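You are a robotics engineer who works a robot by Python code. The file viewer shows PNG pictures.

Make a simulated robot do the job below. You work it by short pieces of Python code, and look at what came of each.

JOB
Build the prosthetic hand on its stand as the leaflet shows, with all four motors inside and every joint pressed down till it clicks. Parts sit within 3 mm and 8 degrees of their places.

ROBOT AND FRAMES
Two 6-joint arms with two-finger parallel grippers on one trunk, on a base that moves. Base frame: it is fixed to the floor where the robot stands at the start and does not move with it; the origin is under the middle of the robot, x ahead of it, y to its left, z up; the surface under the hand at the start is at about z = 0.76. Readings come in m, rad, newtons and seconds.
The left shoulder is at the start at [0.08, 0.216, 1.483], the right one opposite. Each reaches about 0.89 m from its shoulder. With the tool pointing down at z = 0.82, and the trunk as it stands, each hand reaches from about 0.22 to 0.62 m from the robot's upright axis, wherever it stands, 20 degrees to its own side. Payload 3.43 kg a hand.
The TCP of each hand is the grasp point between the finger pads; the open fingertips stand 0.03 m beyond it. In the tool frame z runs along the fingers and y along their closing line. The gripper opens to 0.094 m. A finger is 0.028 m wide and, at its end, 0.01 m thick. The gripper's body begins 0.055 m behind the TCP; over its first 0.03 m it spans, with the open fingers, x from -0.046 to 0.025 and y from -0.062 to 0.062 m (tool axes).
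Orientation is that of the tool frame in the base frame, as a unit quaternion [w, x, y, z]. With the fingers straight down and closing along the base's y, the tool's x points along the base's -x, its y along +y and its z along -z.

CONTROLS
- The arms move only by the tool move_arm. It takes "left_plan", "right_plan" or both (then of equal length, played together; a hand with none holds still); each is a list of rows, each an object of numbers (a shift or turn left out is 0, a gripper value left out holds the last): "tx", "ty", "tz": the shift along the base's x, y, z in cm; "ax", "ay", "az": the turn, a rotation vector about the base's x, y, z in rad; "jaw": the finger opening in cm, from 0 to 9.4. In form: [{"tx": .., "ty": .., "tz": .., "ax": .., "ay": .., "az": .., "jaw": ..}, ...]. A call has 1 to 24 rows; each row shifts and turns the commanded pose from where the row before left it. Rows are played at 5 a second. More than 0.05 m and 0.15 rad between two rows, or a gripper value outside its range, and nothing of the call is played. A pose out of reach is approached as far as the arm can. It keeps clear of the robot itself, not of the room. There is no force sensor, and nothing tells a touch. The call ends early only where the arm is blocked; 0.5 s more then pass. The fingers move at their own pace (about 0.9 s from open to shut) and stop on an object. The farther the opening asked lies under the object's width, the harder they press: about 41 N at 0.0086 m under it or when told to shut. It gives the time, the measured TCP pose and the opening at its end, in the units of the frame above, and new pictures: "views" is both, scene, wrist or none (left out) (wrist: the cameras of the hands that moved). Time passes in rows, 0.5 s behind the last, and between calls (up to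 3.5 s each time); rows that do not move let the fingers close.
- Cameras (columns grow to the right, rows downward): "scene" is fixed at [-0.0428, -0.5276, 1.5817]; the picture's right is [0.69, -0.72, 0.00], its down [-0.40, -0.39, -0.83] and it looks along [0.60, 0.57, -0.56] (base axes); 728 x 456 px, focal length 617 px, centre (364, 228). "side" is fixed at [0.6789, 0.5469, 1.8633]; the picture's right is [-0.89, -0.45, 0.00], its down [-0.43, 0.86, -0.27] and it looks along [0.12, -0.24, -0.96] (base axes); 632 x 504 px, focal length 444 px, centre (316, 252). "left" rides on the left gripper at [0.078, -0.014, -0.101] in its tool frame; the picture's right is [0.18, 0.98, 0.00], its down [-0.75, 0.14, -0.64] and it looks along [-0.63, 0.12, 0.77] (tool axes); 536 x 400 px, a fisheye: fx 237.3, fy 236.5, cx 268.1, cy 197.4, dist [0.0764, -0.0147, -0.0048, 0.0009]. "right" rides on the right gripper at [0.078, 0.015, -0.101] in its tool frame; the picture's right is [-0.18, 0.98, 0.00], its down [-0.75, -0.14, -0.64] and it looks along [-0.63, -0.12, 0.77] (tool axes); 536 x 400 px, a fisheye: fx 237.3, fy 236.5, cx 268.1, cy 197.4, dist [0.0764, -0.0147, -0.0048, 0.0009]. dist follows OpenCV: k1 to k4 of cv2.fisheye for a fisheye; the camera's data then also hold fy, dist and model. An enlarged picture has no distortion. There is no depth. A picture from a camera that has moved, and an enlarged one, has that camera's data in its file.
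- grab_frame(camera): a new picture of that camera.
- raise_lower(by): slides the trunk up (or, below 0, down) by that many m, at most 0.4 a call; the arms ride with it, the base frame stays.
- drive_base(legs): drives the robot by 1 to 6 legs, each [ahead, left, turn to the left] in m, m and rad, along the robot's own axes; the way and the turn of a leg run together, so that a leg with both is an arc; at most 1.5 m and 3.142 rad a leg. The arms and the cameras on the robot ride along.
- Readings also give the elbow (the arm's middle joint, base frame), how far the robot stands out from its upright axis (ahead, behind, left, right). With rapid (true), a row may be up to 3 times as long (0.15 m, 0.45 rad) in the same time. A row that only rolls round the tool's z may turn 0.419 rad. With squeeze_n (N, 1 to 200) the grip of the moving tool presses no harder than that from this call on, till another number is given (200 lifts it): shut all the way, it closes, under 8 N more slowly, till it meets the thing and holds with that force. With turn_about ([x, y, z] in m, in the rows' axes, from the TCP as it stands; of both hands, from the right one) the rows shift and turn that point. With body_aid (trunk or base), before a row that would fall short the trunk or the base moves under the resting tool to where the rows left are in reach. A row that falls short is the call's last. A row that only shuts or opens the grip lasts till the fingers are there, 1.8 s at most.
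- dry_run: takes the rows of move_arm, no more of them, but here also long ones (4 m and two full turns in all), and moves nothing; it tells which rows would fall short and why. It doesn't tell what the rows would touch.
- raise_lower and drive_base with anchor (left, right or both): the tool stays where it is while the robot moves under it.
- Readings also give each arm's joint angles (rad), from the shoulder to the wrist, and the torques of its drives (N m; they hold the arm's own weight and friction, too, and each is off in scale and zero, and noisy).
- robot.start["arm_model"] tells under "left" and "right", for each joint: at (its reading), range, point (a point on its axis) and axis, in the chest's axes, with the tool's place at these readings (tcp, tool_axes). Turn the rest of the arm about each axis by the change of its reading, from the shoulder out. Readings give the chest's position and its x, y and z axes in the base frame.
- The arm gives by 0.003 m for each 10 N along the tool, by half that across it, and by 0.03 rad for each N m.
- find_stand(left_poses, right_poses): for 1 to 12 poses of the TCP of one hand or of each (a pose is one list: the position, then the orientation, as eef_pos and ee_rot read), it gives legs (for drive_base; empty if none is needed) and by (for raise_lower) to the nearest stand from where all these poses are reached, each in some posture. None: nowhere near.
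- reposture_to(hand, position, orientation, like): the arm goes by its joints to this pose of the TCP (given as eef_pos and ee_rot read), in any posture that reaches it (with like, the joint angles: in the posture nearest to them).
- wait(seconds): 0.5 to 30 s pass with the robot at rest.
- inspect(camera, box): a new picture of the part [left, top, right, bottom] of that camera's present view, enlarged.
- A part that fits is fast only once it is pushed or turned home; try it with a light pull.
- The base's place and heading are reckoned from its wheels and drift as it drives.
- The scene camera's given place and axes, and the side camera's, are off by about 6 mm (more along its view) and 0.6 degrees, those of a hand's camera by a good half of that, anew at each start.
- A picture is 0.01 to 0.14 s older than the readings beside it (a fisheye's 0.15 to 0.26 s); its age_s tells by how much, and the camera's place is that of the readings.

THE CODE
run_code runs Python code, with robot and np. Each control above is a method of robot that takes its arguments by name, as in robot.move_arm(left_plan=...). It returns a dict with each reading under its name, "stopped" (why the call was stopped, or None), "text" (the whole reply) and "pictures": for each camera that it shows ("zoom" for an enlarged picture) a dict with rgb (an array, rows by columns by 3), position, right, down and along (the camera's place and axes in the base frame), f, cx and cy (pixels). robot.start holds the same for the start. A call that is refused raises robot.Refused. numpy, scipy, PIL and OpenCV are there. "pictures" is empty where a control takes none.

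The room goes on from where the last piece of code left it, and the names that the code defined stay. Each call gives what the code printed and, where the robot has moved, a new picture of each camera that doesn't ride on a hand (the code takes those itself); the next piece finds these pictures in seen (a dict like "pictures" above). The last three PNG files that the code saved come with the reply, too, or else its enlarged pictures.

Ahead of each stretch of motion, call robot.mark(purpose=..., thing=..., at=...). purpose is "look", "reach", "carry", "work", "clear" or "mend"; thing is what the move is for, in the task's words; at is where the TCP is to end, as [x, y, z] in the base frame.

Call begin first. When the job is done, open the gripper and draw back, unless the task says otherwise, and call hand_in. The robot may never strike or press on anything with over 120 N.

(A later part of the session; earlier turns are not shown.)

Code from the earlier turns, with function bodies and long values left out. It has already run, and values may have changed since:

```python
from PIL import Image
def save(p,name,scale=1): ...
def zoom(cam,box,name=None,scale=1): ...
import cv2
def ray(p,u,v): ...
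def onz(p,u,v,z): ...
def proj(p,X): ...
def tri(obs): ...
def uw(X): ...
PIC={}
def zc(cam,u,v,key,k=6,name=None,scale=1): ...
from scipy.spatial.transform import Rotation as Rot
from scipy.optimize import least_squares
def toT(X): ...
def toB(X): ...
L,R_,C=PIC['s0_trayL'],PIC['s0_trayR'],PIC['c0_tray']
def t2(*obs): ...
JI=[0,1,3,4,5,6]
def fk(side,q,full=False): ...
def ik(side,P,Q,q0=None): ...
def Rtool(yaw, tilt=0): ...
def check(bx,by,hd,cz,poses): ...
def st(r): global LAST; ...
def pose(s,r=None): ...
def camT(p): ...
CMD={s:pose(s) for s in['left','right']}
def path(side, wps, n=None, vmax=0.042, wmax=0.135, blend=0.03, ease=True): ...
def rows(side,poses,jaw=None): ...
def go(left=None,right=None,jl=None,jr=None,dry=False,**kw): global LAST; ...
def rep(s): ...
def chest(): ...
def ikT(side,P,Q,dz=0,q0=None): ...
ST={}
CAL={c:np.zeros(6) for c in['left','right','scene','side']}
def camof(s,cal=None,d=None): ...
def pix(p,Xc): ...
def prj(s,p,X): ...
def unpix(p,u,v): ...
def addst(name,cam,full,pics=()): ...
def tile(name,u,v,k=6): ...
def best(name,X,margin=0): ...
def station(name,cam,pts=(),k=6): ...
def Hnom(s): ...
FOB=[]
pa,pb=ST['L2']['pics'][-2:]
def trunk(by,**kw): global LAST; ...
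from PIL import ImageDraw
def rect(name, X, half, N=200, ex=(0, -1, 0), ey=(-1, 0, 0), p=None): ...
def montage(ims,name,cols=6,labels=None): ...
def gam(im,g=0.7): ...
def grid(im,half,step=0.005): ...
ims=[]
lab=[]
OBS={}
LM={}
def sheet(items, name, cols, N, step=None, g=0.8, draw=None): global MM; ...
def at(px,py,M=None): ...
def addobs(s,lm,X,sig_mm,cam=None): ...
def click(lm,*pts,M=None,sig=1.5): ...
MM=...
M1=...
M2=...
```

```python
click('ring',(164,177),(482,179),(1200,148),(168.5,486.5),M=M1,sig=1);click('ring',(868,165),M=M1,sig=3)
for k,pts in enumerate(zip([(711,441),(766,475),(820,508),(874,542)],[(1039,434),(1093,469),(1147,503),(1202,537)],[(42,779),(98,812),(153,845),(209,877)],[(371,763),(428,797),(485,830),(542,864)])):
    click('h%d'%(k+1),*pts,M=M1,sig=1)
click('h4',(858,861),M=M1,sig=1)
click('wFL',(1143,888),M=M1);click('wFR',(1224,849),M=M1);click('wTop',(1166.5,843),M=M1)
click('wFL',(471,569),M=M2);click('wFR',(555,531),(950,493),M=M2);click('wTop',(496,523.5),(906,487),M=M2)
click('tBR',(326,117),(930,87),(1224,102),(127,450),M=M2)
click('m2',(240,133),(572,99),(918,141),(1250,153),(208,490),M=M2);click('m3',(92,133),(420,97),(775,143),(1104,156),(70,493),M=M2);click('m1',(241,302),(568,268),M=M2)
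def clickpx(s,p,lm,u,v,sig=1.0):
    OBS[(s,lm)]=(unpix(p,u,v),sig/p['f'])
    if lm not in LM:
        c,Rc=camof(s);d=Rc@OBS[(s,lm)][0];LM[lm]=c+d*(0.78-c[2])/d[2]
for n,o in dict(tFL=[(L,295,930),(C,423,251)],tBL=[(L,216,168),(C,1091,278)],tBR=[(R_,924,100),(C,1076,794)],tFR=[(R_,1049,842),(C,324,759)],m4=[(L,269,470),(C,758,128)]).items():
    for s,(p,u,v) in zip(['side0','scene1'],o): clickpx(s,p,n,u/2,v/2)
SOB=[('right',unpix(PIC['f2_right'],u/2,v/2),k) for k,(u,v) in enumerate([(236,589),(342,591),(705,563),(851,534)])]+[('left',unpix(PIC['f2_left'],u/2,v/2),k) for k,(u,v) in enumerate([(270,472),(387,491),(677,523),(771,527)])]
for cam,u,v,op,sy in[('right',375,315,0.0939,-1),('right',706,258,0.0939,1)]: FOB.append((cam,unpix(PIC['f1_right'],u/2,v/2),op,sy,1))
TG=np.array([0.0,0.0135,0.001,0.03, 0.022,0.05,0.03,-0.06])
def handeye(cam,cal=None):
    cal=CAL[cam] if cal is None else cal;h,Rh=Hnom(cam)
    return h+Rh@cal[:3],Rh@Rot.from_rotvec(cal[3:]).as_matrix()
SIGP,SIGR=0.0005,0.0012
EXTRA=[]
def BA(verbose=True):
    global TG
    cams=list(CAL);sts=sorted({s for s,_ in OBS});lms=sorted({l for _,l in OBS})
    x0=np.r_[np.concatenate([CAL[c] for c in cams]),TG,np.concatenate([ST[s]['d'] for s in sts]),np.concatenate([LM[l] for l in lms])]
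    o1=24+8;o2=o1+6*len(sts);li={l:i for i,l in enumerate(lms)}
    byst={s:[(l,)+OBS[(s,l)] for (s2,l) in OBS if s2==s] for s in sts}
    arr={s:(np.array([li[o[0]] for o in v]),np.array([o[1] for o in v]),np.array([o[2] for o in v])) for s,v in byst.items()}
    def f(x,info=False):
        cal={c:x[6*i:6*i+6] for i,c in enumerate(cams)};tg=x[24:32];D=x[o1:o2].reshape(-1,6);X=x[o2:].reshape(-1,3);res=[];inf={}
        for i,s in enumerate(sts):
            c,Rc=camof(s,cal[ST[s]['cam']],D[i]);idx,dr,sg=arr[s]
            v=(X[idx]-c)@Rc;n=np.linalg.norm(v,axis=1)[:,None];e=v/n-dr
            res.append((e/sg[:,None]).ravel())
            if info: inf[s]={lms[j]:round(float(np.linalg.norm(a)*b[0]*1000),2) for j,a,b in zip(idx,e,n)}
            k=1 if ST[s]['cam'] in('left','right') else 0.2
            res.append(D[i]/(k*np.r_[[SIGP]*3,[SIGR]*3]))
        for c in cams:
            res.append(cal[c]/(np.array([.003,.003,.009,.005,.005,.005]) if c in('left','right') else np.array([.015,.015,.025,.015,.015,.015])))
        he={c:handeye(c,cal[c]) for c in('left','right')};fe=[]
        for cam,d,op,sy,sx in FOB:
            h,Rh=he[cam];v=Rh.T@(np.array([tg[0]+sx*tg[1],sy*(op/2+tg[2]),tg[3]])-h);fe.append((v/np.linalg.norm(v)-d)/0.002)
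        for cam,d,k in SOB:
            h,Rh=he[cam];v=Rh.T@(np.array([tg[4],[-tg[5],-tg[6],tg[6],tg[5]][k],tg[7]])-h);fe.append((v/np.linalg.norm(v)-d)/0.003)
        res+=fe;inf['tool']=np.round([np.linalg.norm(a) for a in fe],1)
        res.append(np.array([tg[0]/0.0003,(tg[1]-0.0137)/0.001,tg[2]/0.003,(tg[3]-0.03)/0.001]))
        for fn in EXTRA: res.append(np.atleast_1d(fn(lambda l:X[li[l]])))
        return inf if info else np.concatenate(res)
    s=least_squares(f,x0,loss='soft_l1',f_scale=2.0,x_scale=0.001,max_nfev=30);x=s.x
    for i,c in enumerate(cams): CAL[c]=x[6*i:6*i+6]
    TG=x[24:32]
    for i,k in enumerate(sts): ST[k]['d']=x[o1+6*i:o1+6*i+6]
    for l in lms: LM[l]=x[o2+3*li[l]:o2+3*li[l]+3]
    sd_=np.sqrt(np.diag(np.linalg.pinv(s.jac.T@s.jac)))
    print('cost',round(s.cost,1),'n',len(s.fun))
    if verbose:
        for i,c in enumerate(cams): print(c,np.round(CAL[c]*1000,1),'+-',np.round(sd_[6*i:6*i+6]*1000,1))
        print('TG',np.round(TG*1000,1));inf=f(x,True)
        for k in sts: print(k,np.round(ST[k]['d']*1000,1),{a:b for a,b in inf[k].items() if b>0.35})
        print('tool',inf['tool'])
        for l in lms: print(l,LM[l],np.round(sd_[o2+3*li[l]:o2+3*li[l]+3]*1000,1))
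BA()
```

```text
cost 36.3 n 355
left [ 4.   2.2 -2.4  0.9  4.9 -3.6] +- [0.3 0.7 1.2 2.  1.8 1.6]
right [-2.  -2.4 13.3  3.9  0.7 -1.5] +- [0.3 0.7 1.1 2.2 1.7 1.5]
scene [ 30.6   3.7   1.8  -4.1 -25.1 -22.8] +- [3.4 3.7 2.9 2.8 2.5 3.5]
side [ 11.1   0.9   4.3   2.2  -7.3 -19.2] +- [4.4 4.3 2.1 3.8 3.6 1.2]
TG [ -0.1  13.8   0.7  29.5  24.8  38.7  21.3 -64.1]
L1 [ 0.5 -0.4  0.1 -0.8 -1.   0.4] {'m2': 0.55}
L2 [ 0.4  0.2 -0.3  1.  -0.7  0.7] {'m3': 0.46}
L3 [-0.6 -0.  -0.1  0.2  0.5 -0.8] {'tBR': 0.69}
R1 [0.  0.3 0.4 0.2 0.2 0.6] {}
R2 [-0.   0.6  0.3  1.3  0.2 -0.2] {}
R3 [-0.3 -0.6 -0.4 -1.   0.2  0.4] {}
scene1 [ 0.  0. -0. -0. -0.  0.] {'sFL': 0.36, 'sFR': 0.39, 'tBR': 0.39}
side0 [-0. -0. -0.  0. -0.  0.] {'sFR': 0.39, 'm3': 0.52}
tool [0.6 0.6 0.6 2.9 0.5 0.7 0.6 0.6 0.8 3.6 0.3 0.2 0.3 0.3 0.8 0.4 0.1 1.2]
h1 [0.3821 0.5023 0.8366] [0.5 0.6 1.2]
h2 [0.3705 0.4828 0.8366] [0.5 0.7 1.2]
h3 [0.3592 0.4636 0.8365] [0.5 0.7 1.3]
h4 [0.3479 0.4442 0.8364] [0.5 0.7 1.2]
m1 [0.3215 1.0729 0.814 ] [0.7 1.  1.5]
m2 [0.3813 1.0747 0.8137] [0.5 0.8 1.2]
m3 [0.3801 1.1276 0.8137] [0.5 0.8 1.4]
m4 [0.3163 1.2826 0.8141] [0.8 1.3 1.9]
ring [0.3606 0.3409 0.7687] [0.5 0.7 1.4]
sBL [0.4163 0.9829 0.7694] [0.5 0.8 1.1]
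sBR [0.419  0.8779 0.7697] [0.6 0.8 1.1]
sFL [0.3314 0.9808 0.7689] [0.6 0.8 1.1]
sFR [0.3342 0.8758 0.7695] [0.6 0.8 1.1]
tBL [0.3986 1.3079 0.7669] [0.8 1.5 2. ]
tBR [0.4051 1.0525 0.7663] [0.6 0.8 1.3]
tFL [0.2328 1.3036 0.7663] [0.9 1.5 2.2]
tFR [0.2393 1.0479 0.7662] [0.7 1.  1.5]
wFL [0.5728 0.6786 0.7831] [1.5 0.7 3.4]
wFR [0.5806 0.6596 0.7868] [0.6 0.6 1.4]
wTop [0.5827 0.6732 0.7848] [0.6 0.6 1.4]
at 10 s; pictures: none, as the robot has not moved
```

```python
def toolof(name,d=None):
    s=ST[name];c,Rc=camof(s,d=d);h,Rh=handeye(s['cam']);Q=Rc@Rh.T
    return c-Q@h,Q
def yawof(Q): return (np.degrees(np.arctan2(Q[1,1],Q[0,1]))+90)%360
def offs(name):
    Pc,Qc=ST[name]['cmd'];o=[]
    for P,Q in(toolof(name),toolof(name,np.zeros(6)),ST[name]['meas']):
        o.append(np.r_[(P-Pc)*1000,Rot.from_matrix(Q@Qc.T).as_rotvec()*1000].round(1))
    print(name,'fit',o[0],'cam',o[1],'meas',o[2])
for k in['R2','R3','L2','L3']: offs(k)
SC=np.mean([LM[k] for k in['sBL','sBR','sFL','sFR']],0);e=LM['sBL']+LM['sFL']-LM['sBR']-LM['sFR'];SY=np.degrees(np.arctan2(e[1],e[0]))-90
print(SC,SY)
def circ(c,r,n=48): 
    t=np.linspace(0,2*np.pi,n+1);return np.array(c)+r*np.stack([np.cos(t),np.sin(t),0*t],1)
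def overlay(name,X,lines,half=None,N=600,g=0.7,cols=None,th=1):
    # look at X square-on from the camera, upright, with 3D polylines drawn
    c,Rc=camof(name);a=np.array(X)-c;a/=np.linalg.norm(a);ex=np.cross(a,[0,0,1.]);
    if np.linalg.norm(ex)<0.05: ex=np.array([0,-1.,0])
    ex/=np.linalg.norm(ex);ey=np.cross(a,ex)
    im=rect(name,X,half,N,ex,ey)
    if im is None: return np.zeros((N,N,3),np.uint8)
    im=np.ascontiguousarray(gam(im,g))
    for i,Ln in enumerate(lines):
        D=np.array(Ln)-c;Y=c+D*((np.array(X)-c)@a/(D@a))[:,None]-X
        uv=np.stack([(Y@ex/half+1)*N/2-0.5,(Y@ey/half+1)*N/2-0.5],1)
        cv2.polylines(im,[np.round(uv*16).astype(np.int32)],False,(cols[i] if cols else (255,0,0)),th,cv2.LINE_AA,4)
    return im
x,y=SC[:2]
lines=[circ([x,y,0.768],0.029),circ([x,y,0.788],0.029),circ([x,y,0.788],0.0195),circ([x,y,0.797],0.0195)]
montage([overlay(s,[x,y,0.79],lines,0.042) for s in['side0','scene1','L2','L3']],'a.png',2)
```

```text
R2 fit [ 3.4  2.1 -0.6  4.5  1.3 -3.9] cam [ 3.4  1.4 -1.   3.3  1.1 -3.7] meas [ 1.5  0.8 -0.1  3.2  3.1  2.8]
R3 fit [ 3.4  0.2 -0.6  1.3  1.6 -3.6] cam [ 3.8  0.9 -0.   2.3  1.4 -4.1] meas [1.3 0.9 1.  0.7 1.9 0.9]
L2 fit [ 0.1  1.8  0.5 -1.   0.6  7.6] cam [-0.4  1.6  0.9 -2.   1.2  6.9] meas [ 0.9  1.1  0.2 -1.6 -2.5  6. ]
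L3 fit [ 0.1  1.4  1.3 -1.8 -1.5  7.7] cam [ 0.8  1.5  1.4 -2.  -1.9  8.5] meas [ 0.4  0.4  0.9 -1.5 -2.   7.8]
[0.3752 0.9293 0.7694] 1.5011072935334653
at 10 s; pictures: a.png
```

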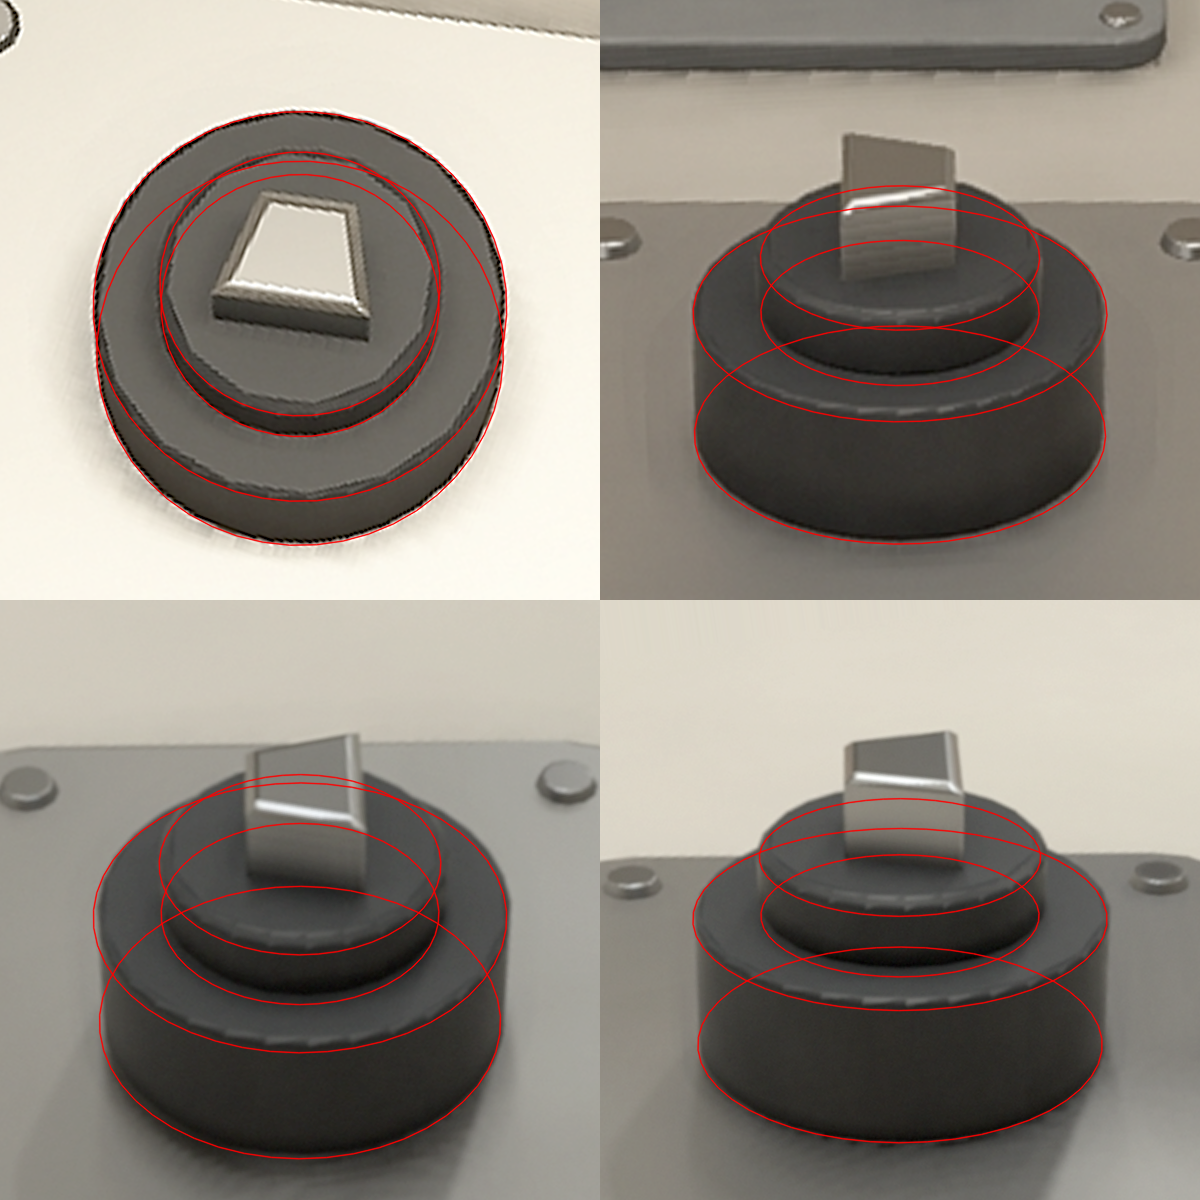

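```python
def hold(side,n=1): return [CMD[side]]*n
def mv(side,wps,jaw=None,**kw):
    pk={k:kw.pop(k) for k in('n','vmax','wmax','blend','ease') if k in kw}
    p=path(side,wps,**pk)
    return go(**{side:p,'j'+side[0]:jaw},**kw)
def grip(side,jaw,**kw): return go(**{side:hold(side),'j'+side[0]:jaw},**kw)
def mark(purpose,thing,P): robot.mark(purpose=purpose,thing=thing,at=[float(a) for a in toB(P)])
SCR=['sBL','sBR','sFL','sFR']
def fingerpts(name):
    P,Q=toolof(name);o=ST[name]['open']
    return [P+Q@np.array([0,sy*(o/2+0.0007),0.0295]) for sy in(-1,1)]
G=np.array([0.3572,0.3399,0.7928])
mark('reach','ring',G)
mv('right',[([G[0],G[1],0.83],None),(G,None)],jaw=7.0,vmax=0.03)
r=grip('right',0)
station('R4','right',[LM['ring']]);station('R4','right',fingerpts('R4'))
if 0.050<r['right_opening']<0.060:
    H=np.array([SC[0]-0.002,SC[1]-0.001,0.8375])
    mark('carry','ring',H)
    mv('right',[([G[0],G[1],0.905],None),([H[0],H[1],0.905],Rtool(271.5)),(H,None)],blend=0.035)
    station('R5','right',[LM[k] for k in SCR]+[[SC[0],SC[1],0.805]]);station('R5','right',[[SC[0],SC[1],0.805]],k=4)
    station('L5','left',[[SC[0],SC[1],0.80],[SC[0],SC[1],0.77]])
    save(ST['R5']['full'],'a.png',2);save(ST['R5']['pics'][-1],'b.png',2)
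```

```text
t 11.8 n 5 stopped None chest z 1.3623 {"right joints allow a turn about the tool's z of": [5.236, -0.698]}
  right cmd [0.3572 0.3399 0.7928] meas-cmd mm [ 1.1  2.1 -0.8] rot mrad [-1.3 -3.8 -1. ] open 0.07 tq [-0.23, 13.3, -0.95, 6.47, 0.19, -0.24, -0.06]
t 13.2 n 1 stopped None chest z 1.3623 {"right joints allow a turn about the tool's z of": [5.236, -0.698]}
  right cmd [0.3572 0.3399 0.7928] meas-cmd mm [ 1.1  2.  -0.9] rot mrad [-0.7 -1.9 -1. ] open 0.0545 tq [-0.25, 13.82, -1.05, 6.36, 0.18, -0.17, -0.07]
t 17.8 n 20 stopped None chest z 1.3623 {"right joints allow a turn about the tool's z of": [3.84, -1.92]}
  right cmd [0.3732 0.9283 0.8375] meas-cmd mm [ 2.2  1.5 -1.7] rot mrad [-0.6 -1.9  0. ] open 0.0545 tq [-0.12, 12.49, -0.91, 6.71, 0.15, -0.28, -0.09]
at 18 s; pictures: scene, side, a.png, b.png
```

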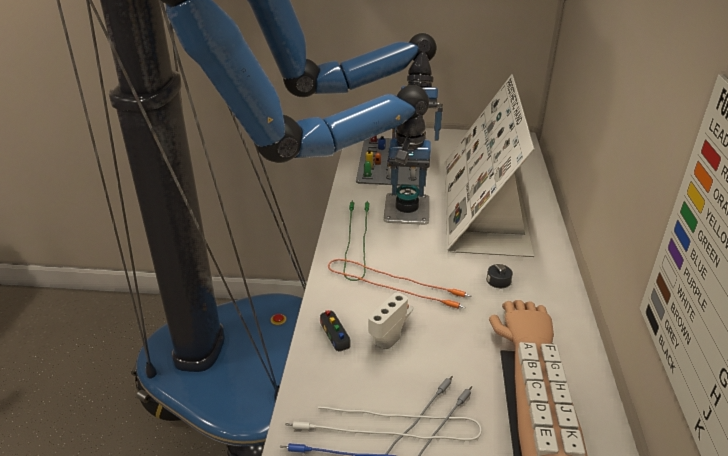

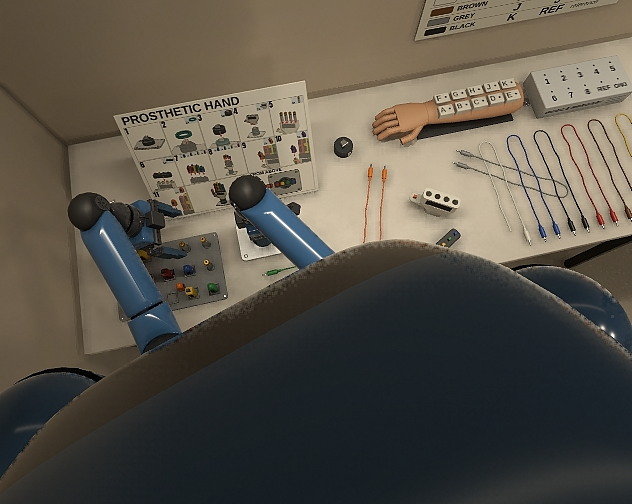

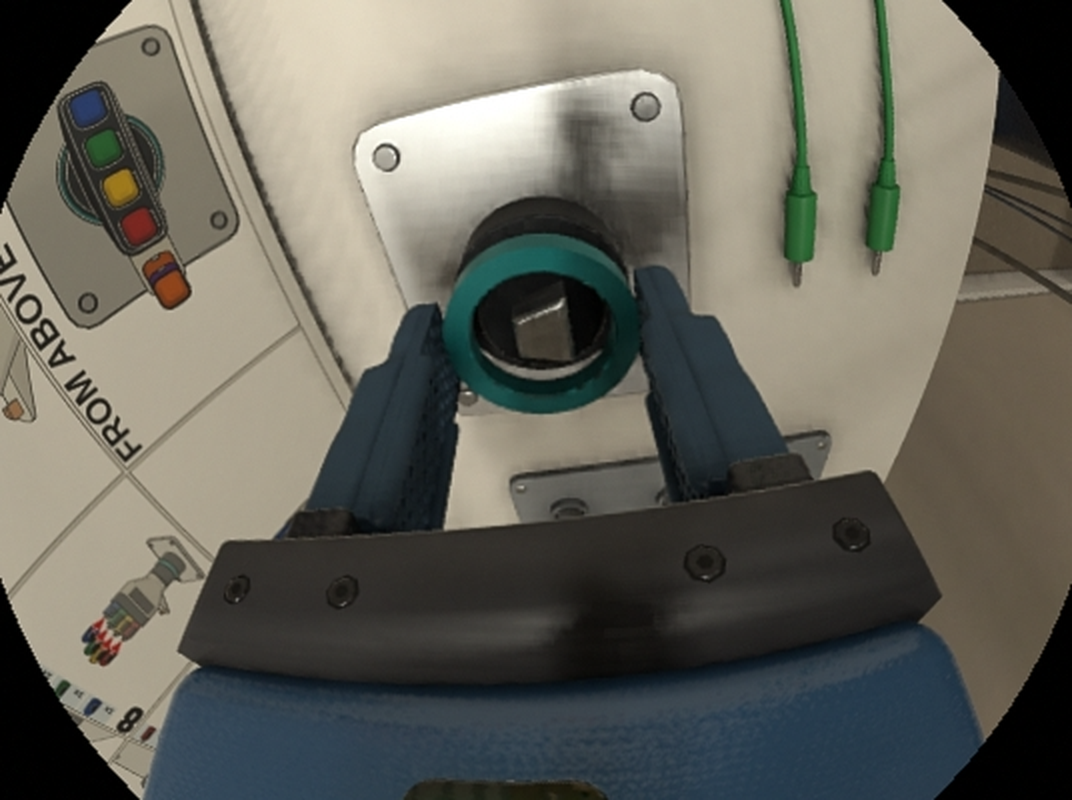

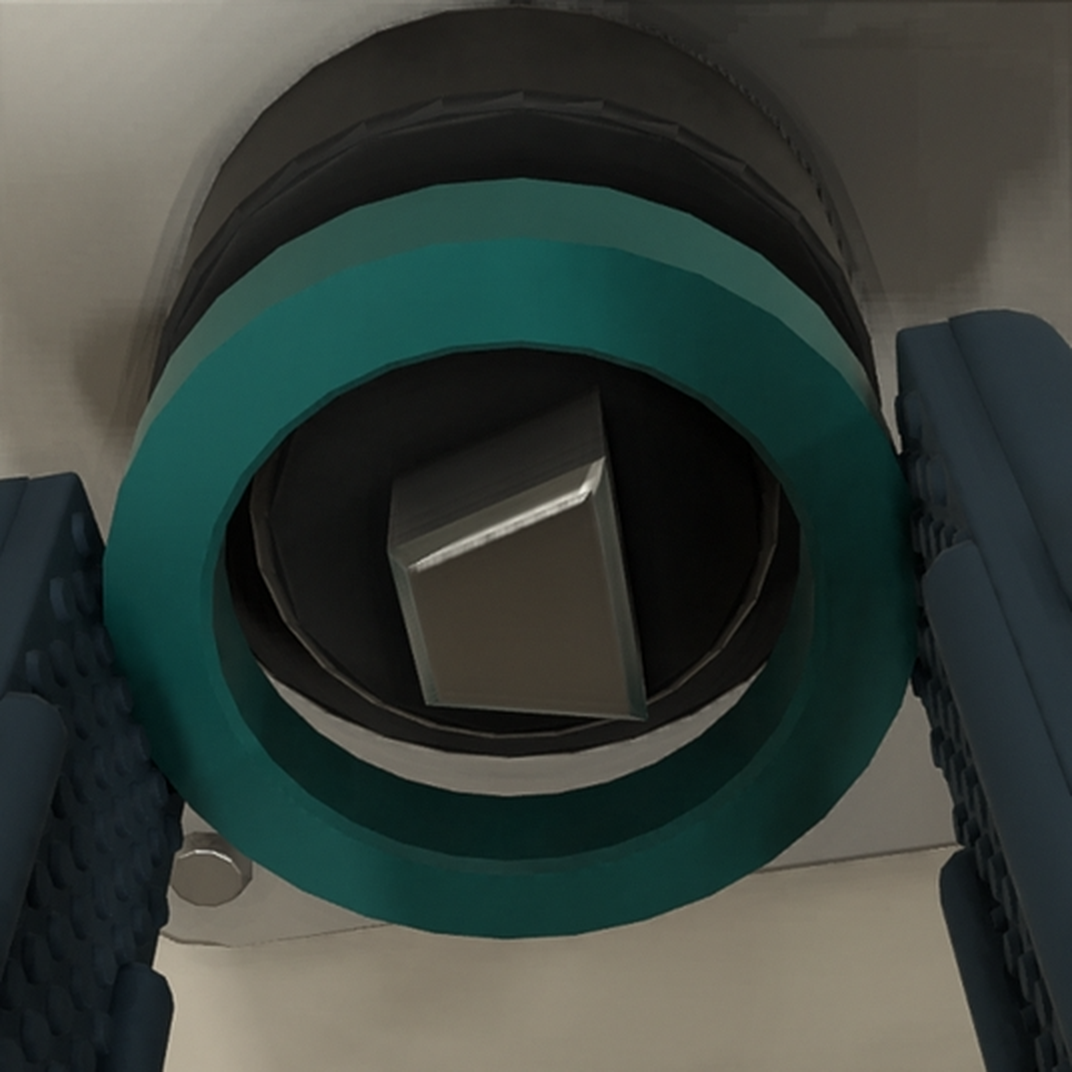

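```python
_G={}
def smooth(p):
    k=id(p['rgb'])
    if k not in _G:
        if len(_G)>60: _G.clear()
        _G[k]=cv2.GaussianBlur(np.sqrt(p['rgb'].astype(np.float32)+4),(0,0),0.8)
    return _G[k]
def dens(Ln,step=0.0007,trim=0.0):
    Ln=np.array(Ln);P=[];T=[]
    for a,b in zip(Ln[:-1],Ln[1:]):
        l=np.linalg.norm(b-a);n=max(1,int(round(l/step)))
        for t in(np.arange(n)+0.5)/n: P.append(a+(b-a)*(trim+(1-2*trim)*t));T.append((b-a)/l)
    return np.array(P),np.array(T)
def edges(name,P,T,w,p=None,thr=0.06):
    # for each model point: the strongest nearby image edge along the normal -> (ok, picture, uv, normal, px per m)
    s=ST[name];out=[]
    pics=[p] if p is not None else sorted(s['pics'],key=lambda q:-q['f'])
    done=np.zeros(len(P),bool);c,Rc=camof(name)
    for q in pics:
        uv=prj(name,q,P);h,wd=q['rgb'].shape[:2];scale=q['f']/np.maximum(((P-c)@Rc)[:,2],1e-3)
        m=w*scale+3
        ins=(~done)&(uv[:,0]>m)&(uv[:,1]>m)&(uv[:,0]<wd-m)&(uv[:,1]<h-m)
        if not ins.any(): continue
        done|=ins;idx=np.where(ins)[0]
        t=prj(name,q,P[idx]+T[idx]*1e-4)-uv[idx];t/=np.linalg.norm(t,axis=1)[:,None]+1e-12;nr=np.stack([-t[:,1],t[:,0]],1)
        wp=max(float(np.mean(w*scale[idx])),1.5);o=np.arange(-wp-1,wp+1.01,0.25)
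        I=smooth(q);acc=0
        for dt in(-1,0,1):
            Gd=(uv[idx,None,:]+o[None,:,None]*nr[:,None,:]+dt*t[:,None,:]-0.5).astype(np.float32)
            acc=acc+cv2.remap(I,Gd[...,0],Gd[...,1],cv2.INTER_LINEAR)/3
        g=np.linalg.norm(acc[:,4:]-acc[:,:-4],axis=2);oo=o[2:-2]
        gw=g*np.exp(-0.5*(oo/(wp*1.0))**2);j=gw[:,1:-1].argmax(1)+1;r_=np.arange(len(idx))
        ok=(g[r_,j]>thr)&(j>1)&(j<len(oo)-2)
        if ok.any(): out.append((q,idx[ok],(uv[idx]+oo[j][:,None]*nr)[ok],nr[ok],scale[idx][ok]))
    return out
def efit(model,x0,views,ws=(0.0015,0.0008,0.0005),prior=None,step=0.0007,thr=0.06,verbose=True):
    # model(x, view) -> list of polylines; x in metres/radians
    x=np.array(x0,float);x00=x.copy()
    def pts(x,v,cnt=None):
        Ps=[];Ts=[];cn=[];k=0
        for Ln in model(x,v):
            Ln=np.array(Ln);a=Ln[:-1];d=Ln[1:]-a;l=np.linalg.norm(d,axis=1)
            n=np.maximum(1,np.round(l/step).astype(int)) if cnt is None else cnt[k];k+=1;cn.append(n)
            seg=np.repeat(np.arange(len(a)),n);t=np.concatenate([(np.arange(m)+0.5)/m for m in n])
            Ps.append(a[seg]+d[seg]*t[:,None]);Ts.append((d/l[:,None])[seg])
        return np.concatenate(Ps),np.concatenate(Ts),cn
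    for w in ws:
        E={};CN={}
        for v in views:
            P,T,CN[v]=pts(x,v);E[v]=edges(v,P,T,w,thr=thr)
        def f(x,split=False):
            res={}
            for v in views:
                P=pts(x,v,CN[v])[0]
                res[v]=np.concatenate([((prj(v,q,P[idx])-uv)*nr).sum(1)/np.hypot(0.6,sc_*0.00008) for q,idx,uv,nr,sc_ in E[v]]+[np.zeros(0)])
            if split: return res
            return np.concatenate(list(res.values())+([(x-x00)/np.array(prior)] if prior is not None else []))
        x=least_squares(f,x,loss='cauchy',f_scale=1.2,x_scale=0.001,max_nfev=25).x
    if verbose: print({v:(len(e),int((abs(e)<1.5).sum())) for v,e in f(x,True).items()})
    return x
def circfit(name,X,r,rp=0.0002,ws=(0.0015,0.0008,0.0004)):
    x=efit(lambda x,v:[circ([x[0],x[1],X[2]],x[2],40)],[X[0],X[1],r],[name],ws,prior=[0.003,0.003,rp],step=1,verbose=False)
    return np.array([x[0],x[1],X[2]]),x[2]
sheet([(s,LM[k],0.008) for s in['R5','L3'] for k in SCR],'a.png',4,280,step=0.004)
Hc=np.array([SC[0],SC[1],0.8125]);station('scene5','scene',[Hc])
montage([overlay(s,Hc,[circ(Hc,0.028),circ(Hc-[0,0,0.009],0.028)],0.042,560) for s in['L5','scene5']],'b.png',2)
offs('R4');offs('R5')
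```

```text
R4 fit [ 0.8  2.  -1.8 -3.  -1.2 -2.4] cam [ 0.8  2.  -1.8 -3.  -1.2 -2.4] meas [ 1.1  2.  -0.9 -0.7 -1.9 -1. ]
R5 fit [ 3.4  0.9 -0.9  0.2 -0.9 -3.1] cam [ 3.4  0.9 -0.9  0.2 -0.9 -3.1] meas [ 2.2  1.5 -1.7 -0.6 -1.9  0. ]
at 18 s; pictures: a.png, b.png
```

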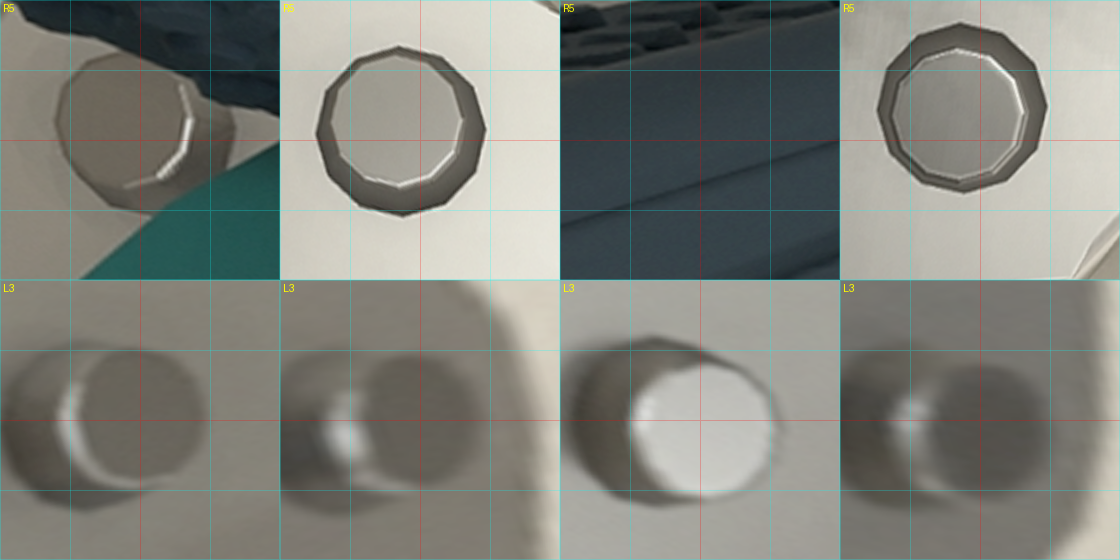

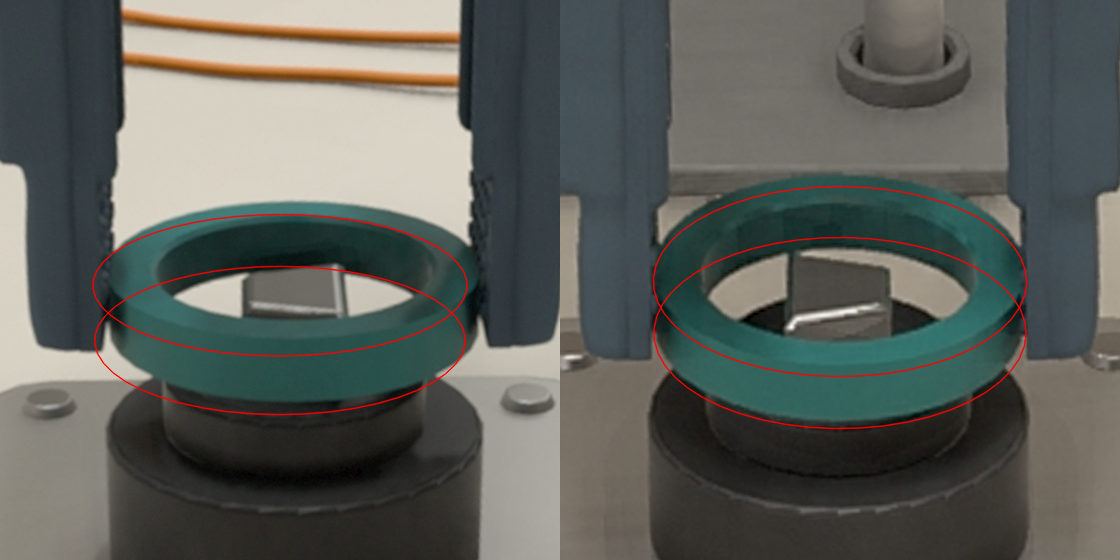

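```python
click('sBL',(122,118),(143,413),sig=2.5);click('sBR',(397,119),(421,419),sig=2);click('sFL',(710,429),sig=2.5);click('sFR',(958,113),(984,429),sig=2)
def obspt(s,lm):
    c,Rc=camof(s);d=Rc@OBS[(s,lm)][0];return c+d*(LM[lm][2]-c[2])/d[2]
def match(s,ref,lm,half=0.006,search=0.006,res=0.0001,minscore=0.75,sig=0.15):
    if (ref,lm) not in OBS: return None
    n=int(round(2*half/res));m=n+2*int(round(search/res))
    A=rect(ref,obspt(ref,lm),half,n);B=rect(s,LM[lm],half*m/n,m)
    if A is None or B is None: return None
    def prep(I):
        I=np.sqrt(I.astype(np.float32)+4);return cv2.GaussianBlur(I,(0,0),1.5)-cv2.GaussianBlur(I,(0,0),14)
    Cc=cv2.matchTemplate(prep(B),prep(A),cv2.TM_CCOEFF_NORMED);_,sc_,_,(j,i)=cv2.minMaxLoc(Cc)
    if sc_<minscore or not(0<i<Cc.shape[0]-1 and 0<j<Cc.shape[1]-1): return round(sc_,2),None
    di=0.5*(Cc[i-1,j]-Cc[i+1,j])/(Cc[i-1,j]-2*Cc[i,j]+Cc[i+1,j]);dj=0.5*(Cc[i,j-1]-Cc[i,j+1])/(Cc[i,j-1]-2*Cc[i,j]+Cc[i,j+1])
    k=(m-n)/2;X=LM[lm]+np.array([-(i+di-k)*res,-(j+dj-k)*res,0]);addobs(s,lm,X,sig)
    return round(sc_,2),np.round((X-LM[lm])[:2]*1000,1).tolist()
def resect(s,verbose=True):
    o=[(LM[l],)+OBS[(s,l)] for(s2,l) in OBS if s2==s];k=1 if ST[s]['cam'] in('left','right') else 0.3
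    if not o: return
    X=np.array([a[0] for a in o]);dr=np.array([a[1] for a in o]);sg=np.array([a[2] for a in o])[:,None]
    def f(d):
        c,Rc=camof(s,d=d);v=(X-c)@Rc;return np.r_[((v/np.linalg.norm(v,axis=1)[:,None]-dr)/sg).ravel(),d/(k*np.r_[[SIGP]*3,[SIGR]*3])]
    q=least_squares(f,ST[s]['d'],loss='soft_l1',f_scale=2,x_scale=0.001);ST[s]['d']=q.x
    if verbose: print(s,'d',np.round(q.x*1000,1),'res',np.round(np.linalg.norm(q.fun[:-6].reshape(-1,3),axis=1),1))
SIGP,SIGR=0.0008,0.0018
for s,ref in[('L5','L3'),('scene5','scene1')]:
    print([match(s,ref,k) for k in SCR]);resect(s)
BA(False)
def standframe():
    global SC,SY
    SC=np.mean([LM[k] for k in SCR],0);e=LM['sBL']+LM['sFL']-LM['sBR']-LM['sFR'];SY=np.degrees(np.arctan2(e[1],e[0]))-90
standframe();print(SC,SY,[ (k,ST[k]['d'].round(4)) for k in['L3','L5','R5']])
def place(Ln,c,rv): return (np.array(Ln)@Rot.from_rotvec(rv).as_matrix().T)+c
def ringm(x,v): return [place(circ([0,0,0],x[5],60),x[:3],[x[3],x[4],0]),place(circ([0,0,-x[6]],x[5],60),x[:3],[x[3],x[4],0])]
xr=efit(ringm,[SC[0],SC[1],0.814,0,0,0.028,0.009],['R5','L5','scene5'],prior=[.01,.01,.01,.05,.05,.001,.0005],step=1);print(xr,xr[:2]-SC[:2])
def basem(x,v): return [circ([x[0],x[1],x[2]],x[3],60)]
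xb=efit(basem,[SC[0],SC[1],0.768,0.029],['R5','L5','scene5','side0','L2'],prior=[.01,.01,.002,.001],step=1);print(xb)
montage([overlay(s,xr[:3]-[0,0,0.012],ringm(xr,s)+basem(xb,s)+[circ([xb[0],xb[1],0.799],0.020)],0.04,440) for s in['R5','L5','scene5']],'b.png',3)
offs('R5')
```

```text
[(0.9, [-1.8, 0.6]), (0.84, [-1.9, 1.2]), (0.97, [-2.4, -0.5]), (0.73, None)]
L5 d [ 1.3 -0.5 -0.7 -1.4 -4.5 -0.5] res [0.8 1.1 2.3]
[(0.79, [0.0, -0.5]), (0.97, [0.2, -0.3]), (0.9, [0.3, -0.3]), (0.95, [0.3, -0.4])]
scene5 d [-0.  -0.   0.   0.1  0.1  0.1] res [1.2 0.1 0.8 0.5]
cost 37.6 n 403
[0.3755 0.9307 0.7692] 1.51081352629501 [('L3', array([-0.0008, -0.0004, -0.0006,  0.0007,  0.0011,  0.0001])), ('L5', array([ 0.0014, -0.    , -0.0002, -0.0001, -0.0019,  0.0003])), ('R5', array([-0.001 , -0.0001,  0.0008,  0.0002,  0.0006,  0.0001]))]
{'R5': (108, 86), 'L5': (113, 87), 'scene5': (116, 72)}
[ 0.3755  0.9297  0.8145  0.0005 -0.0016  0.0279  0.0096] [ 0.0001 -0.001 ]
{'R5': (45, 30), 'L5': (58, 42), 'scene5': (58, 50), 'side0': (52, 46), 'L2': (53, 43)}
[0.3753 0.9308 0.7683 0.029 ]
R5 fit [ 2.3  0.8 -0.1  0.3 -0.2 -3. ] cam [ 3.4  0.9 -0.9  0.2 -0.9 -3.1] meas [ 2.2  1.5 -1.7 -0.6 -1.9  0. ]
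at 18 s; pictures: b.png
```

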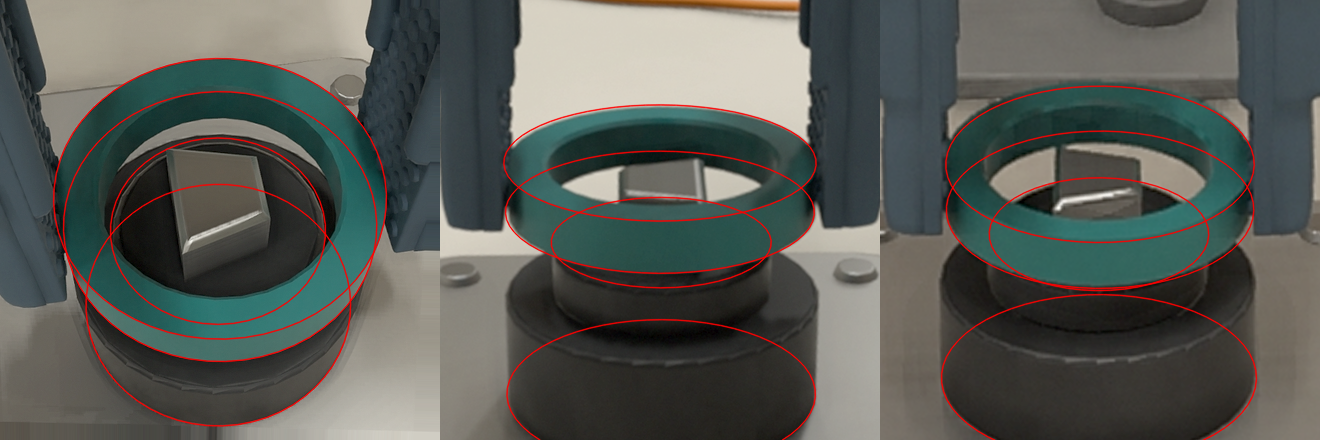

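```python
def force(side,tq0,r=None):
    r=r or LAST;q=np.array(r[side+'_joint angles']);P,Q,_=fk(side,q,True);J=np.zeros((3,6))
    for k,j in enumerate(JI):
        q2=q.copy();q2[j]+=1e-5;J[:,k]=(fk(side,q2)[0]-P)/1e-5
    dt=(np.array(r[side+'_joint torques'])-tq0)[JI];w=1/np.array([.3,.4,.25,.12,.1,.1])
    F=-np.linalg.lstsq(J.T*w[:,None],dt*w,rcond=None)[0]
    return np.round(chest()[1]@F,1)
def rel(side,steps,jaw=None,**kw):
    P,Q=CMD[side];ps=[]
    for d in steps:
        P=P+np.array(d[:3])/1000
        if len(d)>3: Q=Rot.from_euler('z',d[3],degrees=True).as_matrix()@Q
        ps.append((P,Q))
    return go(**{side:ps,'j'+side[0]:jaw},**kw)
TQ0=np.array(LAST['right_joint torques'])
mark('carry','ring',CMD['right'][0]+[0,0.001,-0.015])
rel('right',[(-0.1,1.0,-2.5),(0,0,-4),(0,0,-4),(0,0,-3),(0,0,-1.5)]);print('F',force('right',TQ0))
def look(n,X,cams=('right','left','scene'),refs=None,k=6):
    names=[]
    for cam in cams:
        s={'right':'R','left':'L'}.get(cam,cam)+str(n);names.append(s)
        station(s,cam,[LM[k_] for k_ in SCR] if cam in('right','left') else []);station(s,cam,np.atleast_2d(X),k=k if cam!='right' else min(k,4.5))
        if refs and cam in refs:
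            for l in SCR: match(s,refs[cam],l,minscore=0.8)
            resect(s)
    return names
v=look(6,[SC[0],SC[1],0.795],refs=dict(right='R5',left='L5',scene='scene5'))
x6=efit(ringm,[SC[0],SC[1],0.800,0,0,0.028,0.0096],v,prior=[.01,.01,.01,.05,.05,.001,.0003],step=1);print(x6)
montage([overlay(s,x6[:3]-[0,0,0.005],[],0.04,440) for s in v],'b.png',3)
```

```text
t 19.0 n 5 stopped None chest z 1.3623 {"right joints allow a turn about the tool's z of": [3.84, -1.92]}
  right cmd [0.3731 0.9293 0.8225] meas-cmd mm [ 2.3  1.3 -1.1] rot mrad [-0.6 -1.9  0. ] open 0.0545 tq [-0.29, 13.11, -0.91, 6.06, 0.15, -0.27, -0.02]
F [-0.2 -0.3  0.8]
R6 d [ 0.8 -1.3  2.2 -0.6 -0.9  0.5] res [0.8 0.7]
L6 d [ 1.4  0.1 -0.   0.2 -1.9  1. ] res [0.5 0.5]
scene6 d [-0.   0.   0.   0.1  0.   0. ] res [0.2 0.2]
{'R6': (114, 82), 'L6': (109, 100), 'scene6': (104, 51)}
[0.3749 0.9304 0.8004 0.0117 0.0017 0.0279 0.0098]
at 19 s; pictures: scene, side, b.png
```

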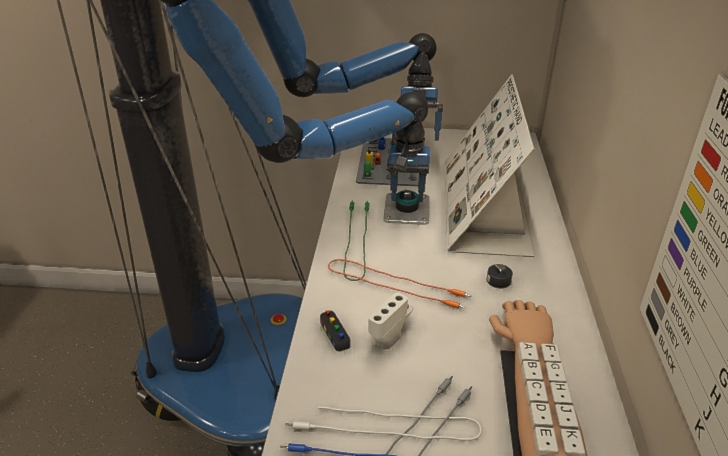

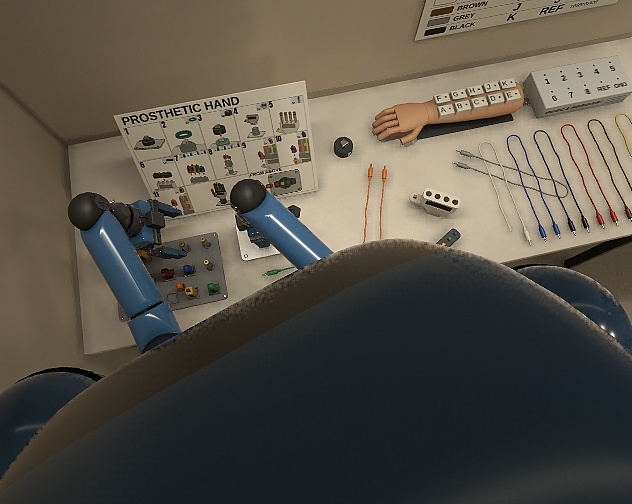

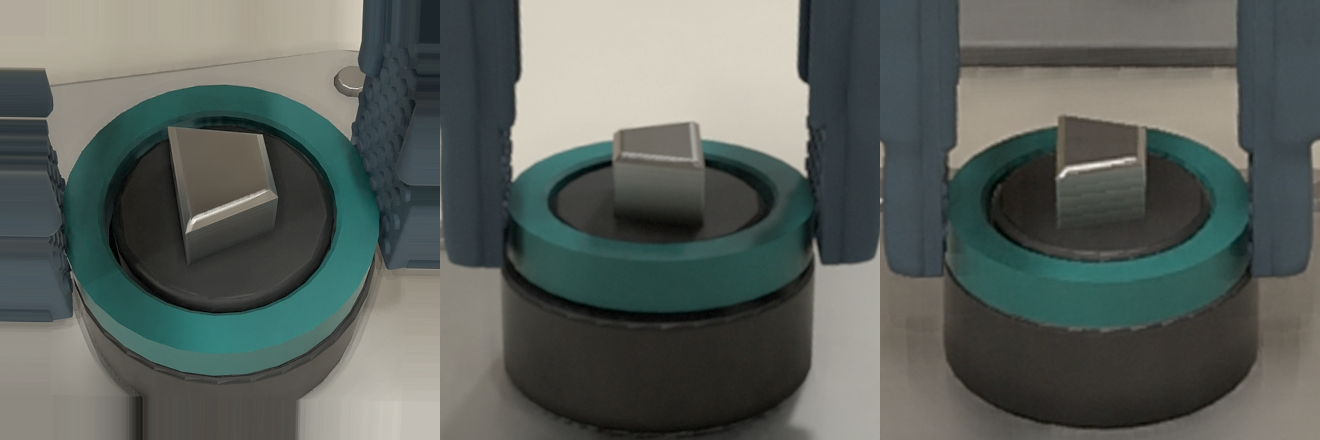

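```python
mark('work','ring',CMD['right'][0]+[0,0,-0.006])
rel('right',[(0,0,-2),(0,0,-2),(0,0,-2)]);print('F',force('right',TQ0))
v=look(7,[SC[0],SC[1],0.795],refs=dict(right='R5',left='L5',scene='scene5'))
x7=efit(ringm,[SC[0],SC[1],0.7995,0,0,0.028,0.0096],v,prior=[.01,.01,.01,.05,.05,.001,.0003],step=1);print(x7);offs('R6');offs('R7')
montage([overlay(s,x6[:3]-[0,0,0.005],[],0.04,440) for s in v],'b.png',3)
```

```text
t 19.7 n 3 stopped None chest z 1.3622 {"right joints allow a turn about the tool's z of": [3.84, -1.92]}
  right cmd [0.3731 0.9293 0.8165] meas-cmd mm [2.4 1.3 4.8] rot mrad [-3.2 -3.1  0. ] open 0.0545 tq [-0.59, 9.15, -0.94, 2.38, 0.47, 0.57, -0.11]
F [-2.9 -3.7 14.6]
R7 d [-0.6  0.6  0.6  0.5  0.3  0.3] res [0.2 0.3]
L7 d [ 0.5  0.4 -0.4  0.9 -0.2  0.7] res [0.2 0.1]
scene7 d [-0.   0.   0.   0.1  0.   0. ] res [0.4 0.4 0.1]
{'R7': (111, 80), 'L7': (109, 85), 'scene7': (114, 94)}
[ 0.3751  0.9303  0.7988  0.0001 -0.0058  0.0279  0.0095]
R6 fit [ 1.7  0.6  1.  -0.7 -2.1 -3.8] cam [ 0.8  1.9 -1.2 -0.1 -1.3 -4.2] meas [ 2.3  1.3 -1.1 -0.6 -1.9  0. ]
R7 fit [ 1.9  0.6  5.2 -2.9 -2.9 -3.8] cam [ 2.6 -0.1  4.6 -3.4 -3.2 -4.1] meas [ 2.4  1.3  4.8 -3.2 -3.1  0. ]
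at 20 s; pictures: scene, side, b.png
```

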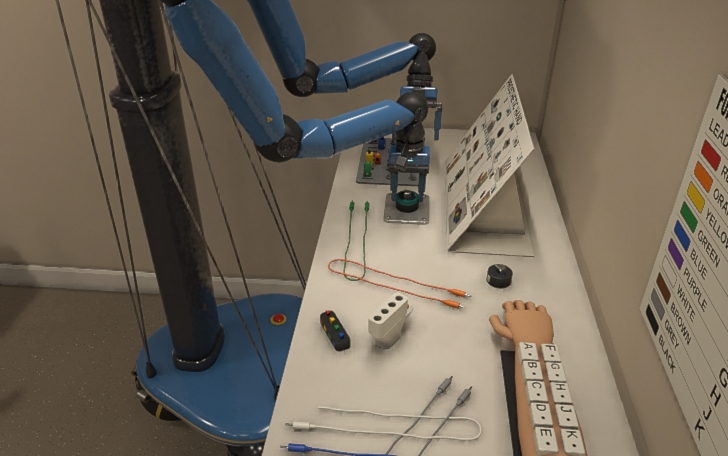

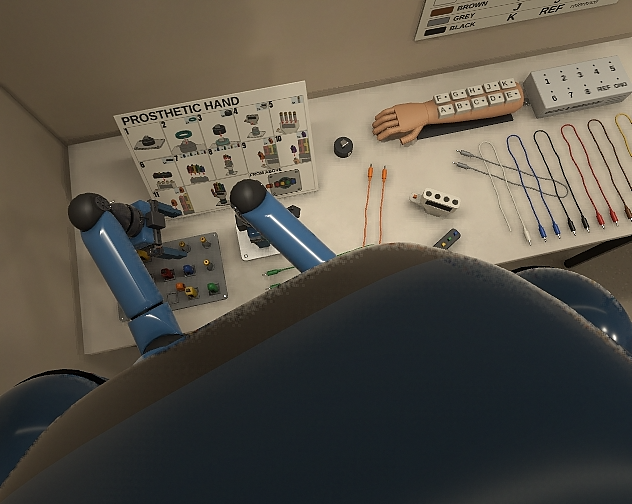

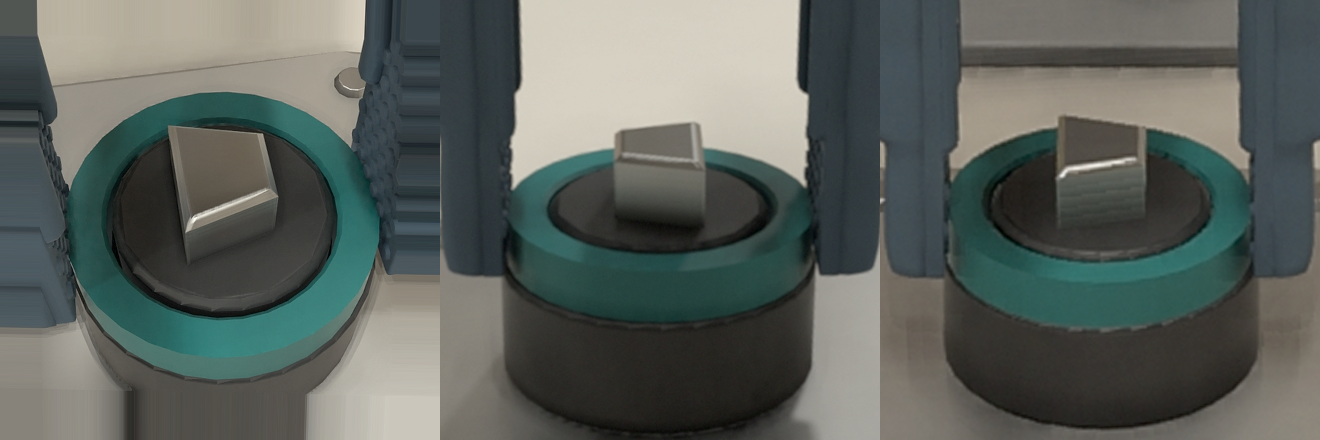

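```python
mark('work','ring',CMD['right'][0]+[0,0,0.0075])
rel('right',[(0,0,4.5),(0,0,3.0)]);print('F',force('right',TQ0))
v=look(8,[SC[0],SC[1],0.795],refs=dict(right='R5',left='L5',scene='scene5'))
x8=efit(ringm,[SC[0],SC[1],0.8,0,0,0.028,0.0096],v,prior=[.01,.01,.01,.05,.05,.001,.0003],step=1);print(x8);offs('R8')
montage([overlay(s,x6[:3]-[0,0,0.005],[],0.04,440) for s in v],'b.png',3)
```

```text
t 20.5 n 2 stopped None chest z 1.3626 {"right joints allow a turn about the tool's z of": [3.84, -1.92]}
  right cmd [0.3731 0.9293 0.824 ] meas-cmd mm [ 2.   1.2 -0.3] rot mrad [ 1.9 -0.6  0. ] open 0.0545 tq [0.05, 12.66, -1.02, 5.78, 0.17, -0.58, -0.08]
F [0.8 0.7 0.5]
R8 d [ 0.5 -0.1 -0.8 -0.2 -0.4  0.4] res [0.4 0.5]
L8 d [ 0.2  0.1  0.4 -0.5 -0.4  0.1] res [0.3 0.2]
scene8 d [-0.   0.   0.   0.1  0.   0. ] res [0.2 0.2]
{'R8': (112, 91), 'L8': (108, 99), 'scene8': (86, 68)}
[0.3749 0.9302 0.7997 0.0012 0.0024 0.0279 0.0096]
R8 fit [ 1.7  0.5 -1.7 -0.3 -2.9 -3.8] cam [ 1.2  0.7 -0.9 -0.1 -2.6 -4.2] meas [ 2.   1.2 -0.3  1.9 -0.6  0. ]
at 20 s; pictures: scene, side, b.png
```

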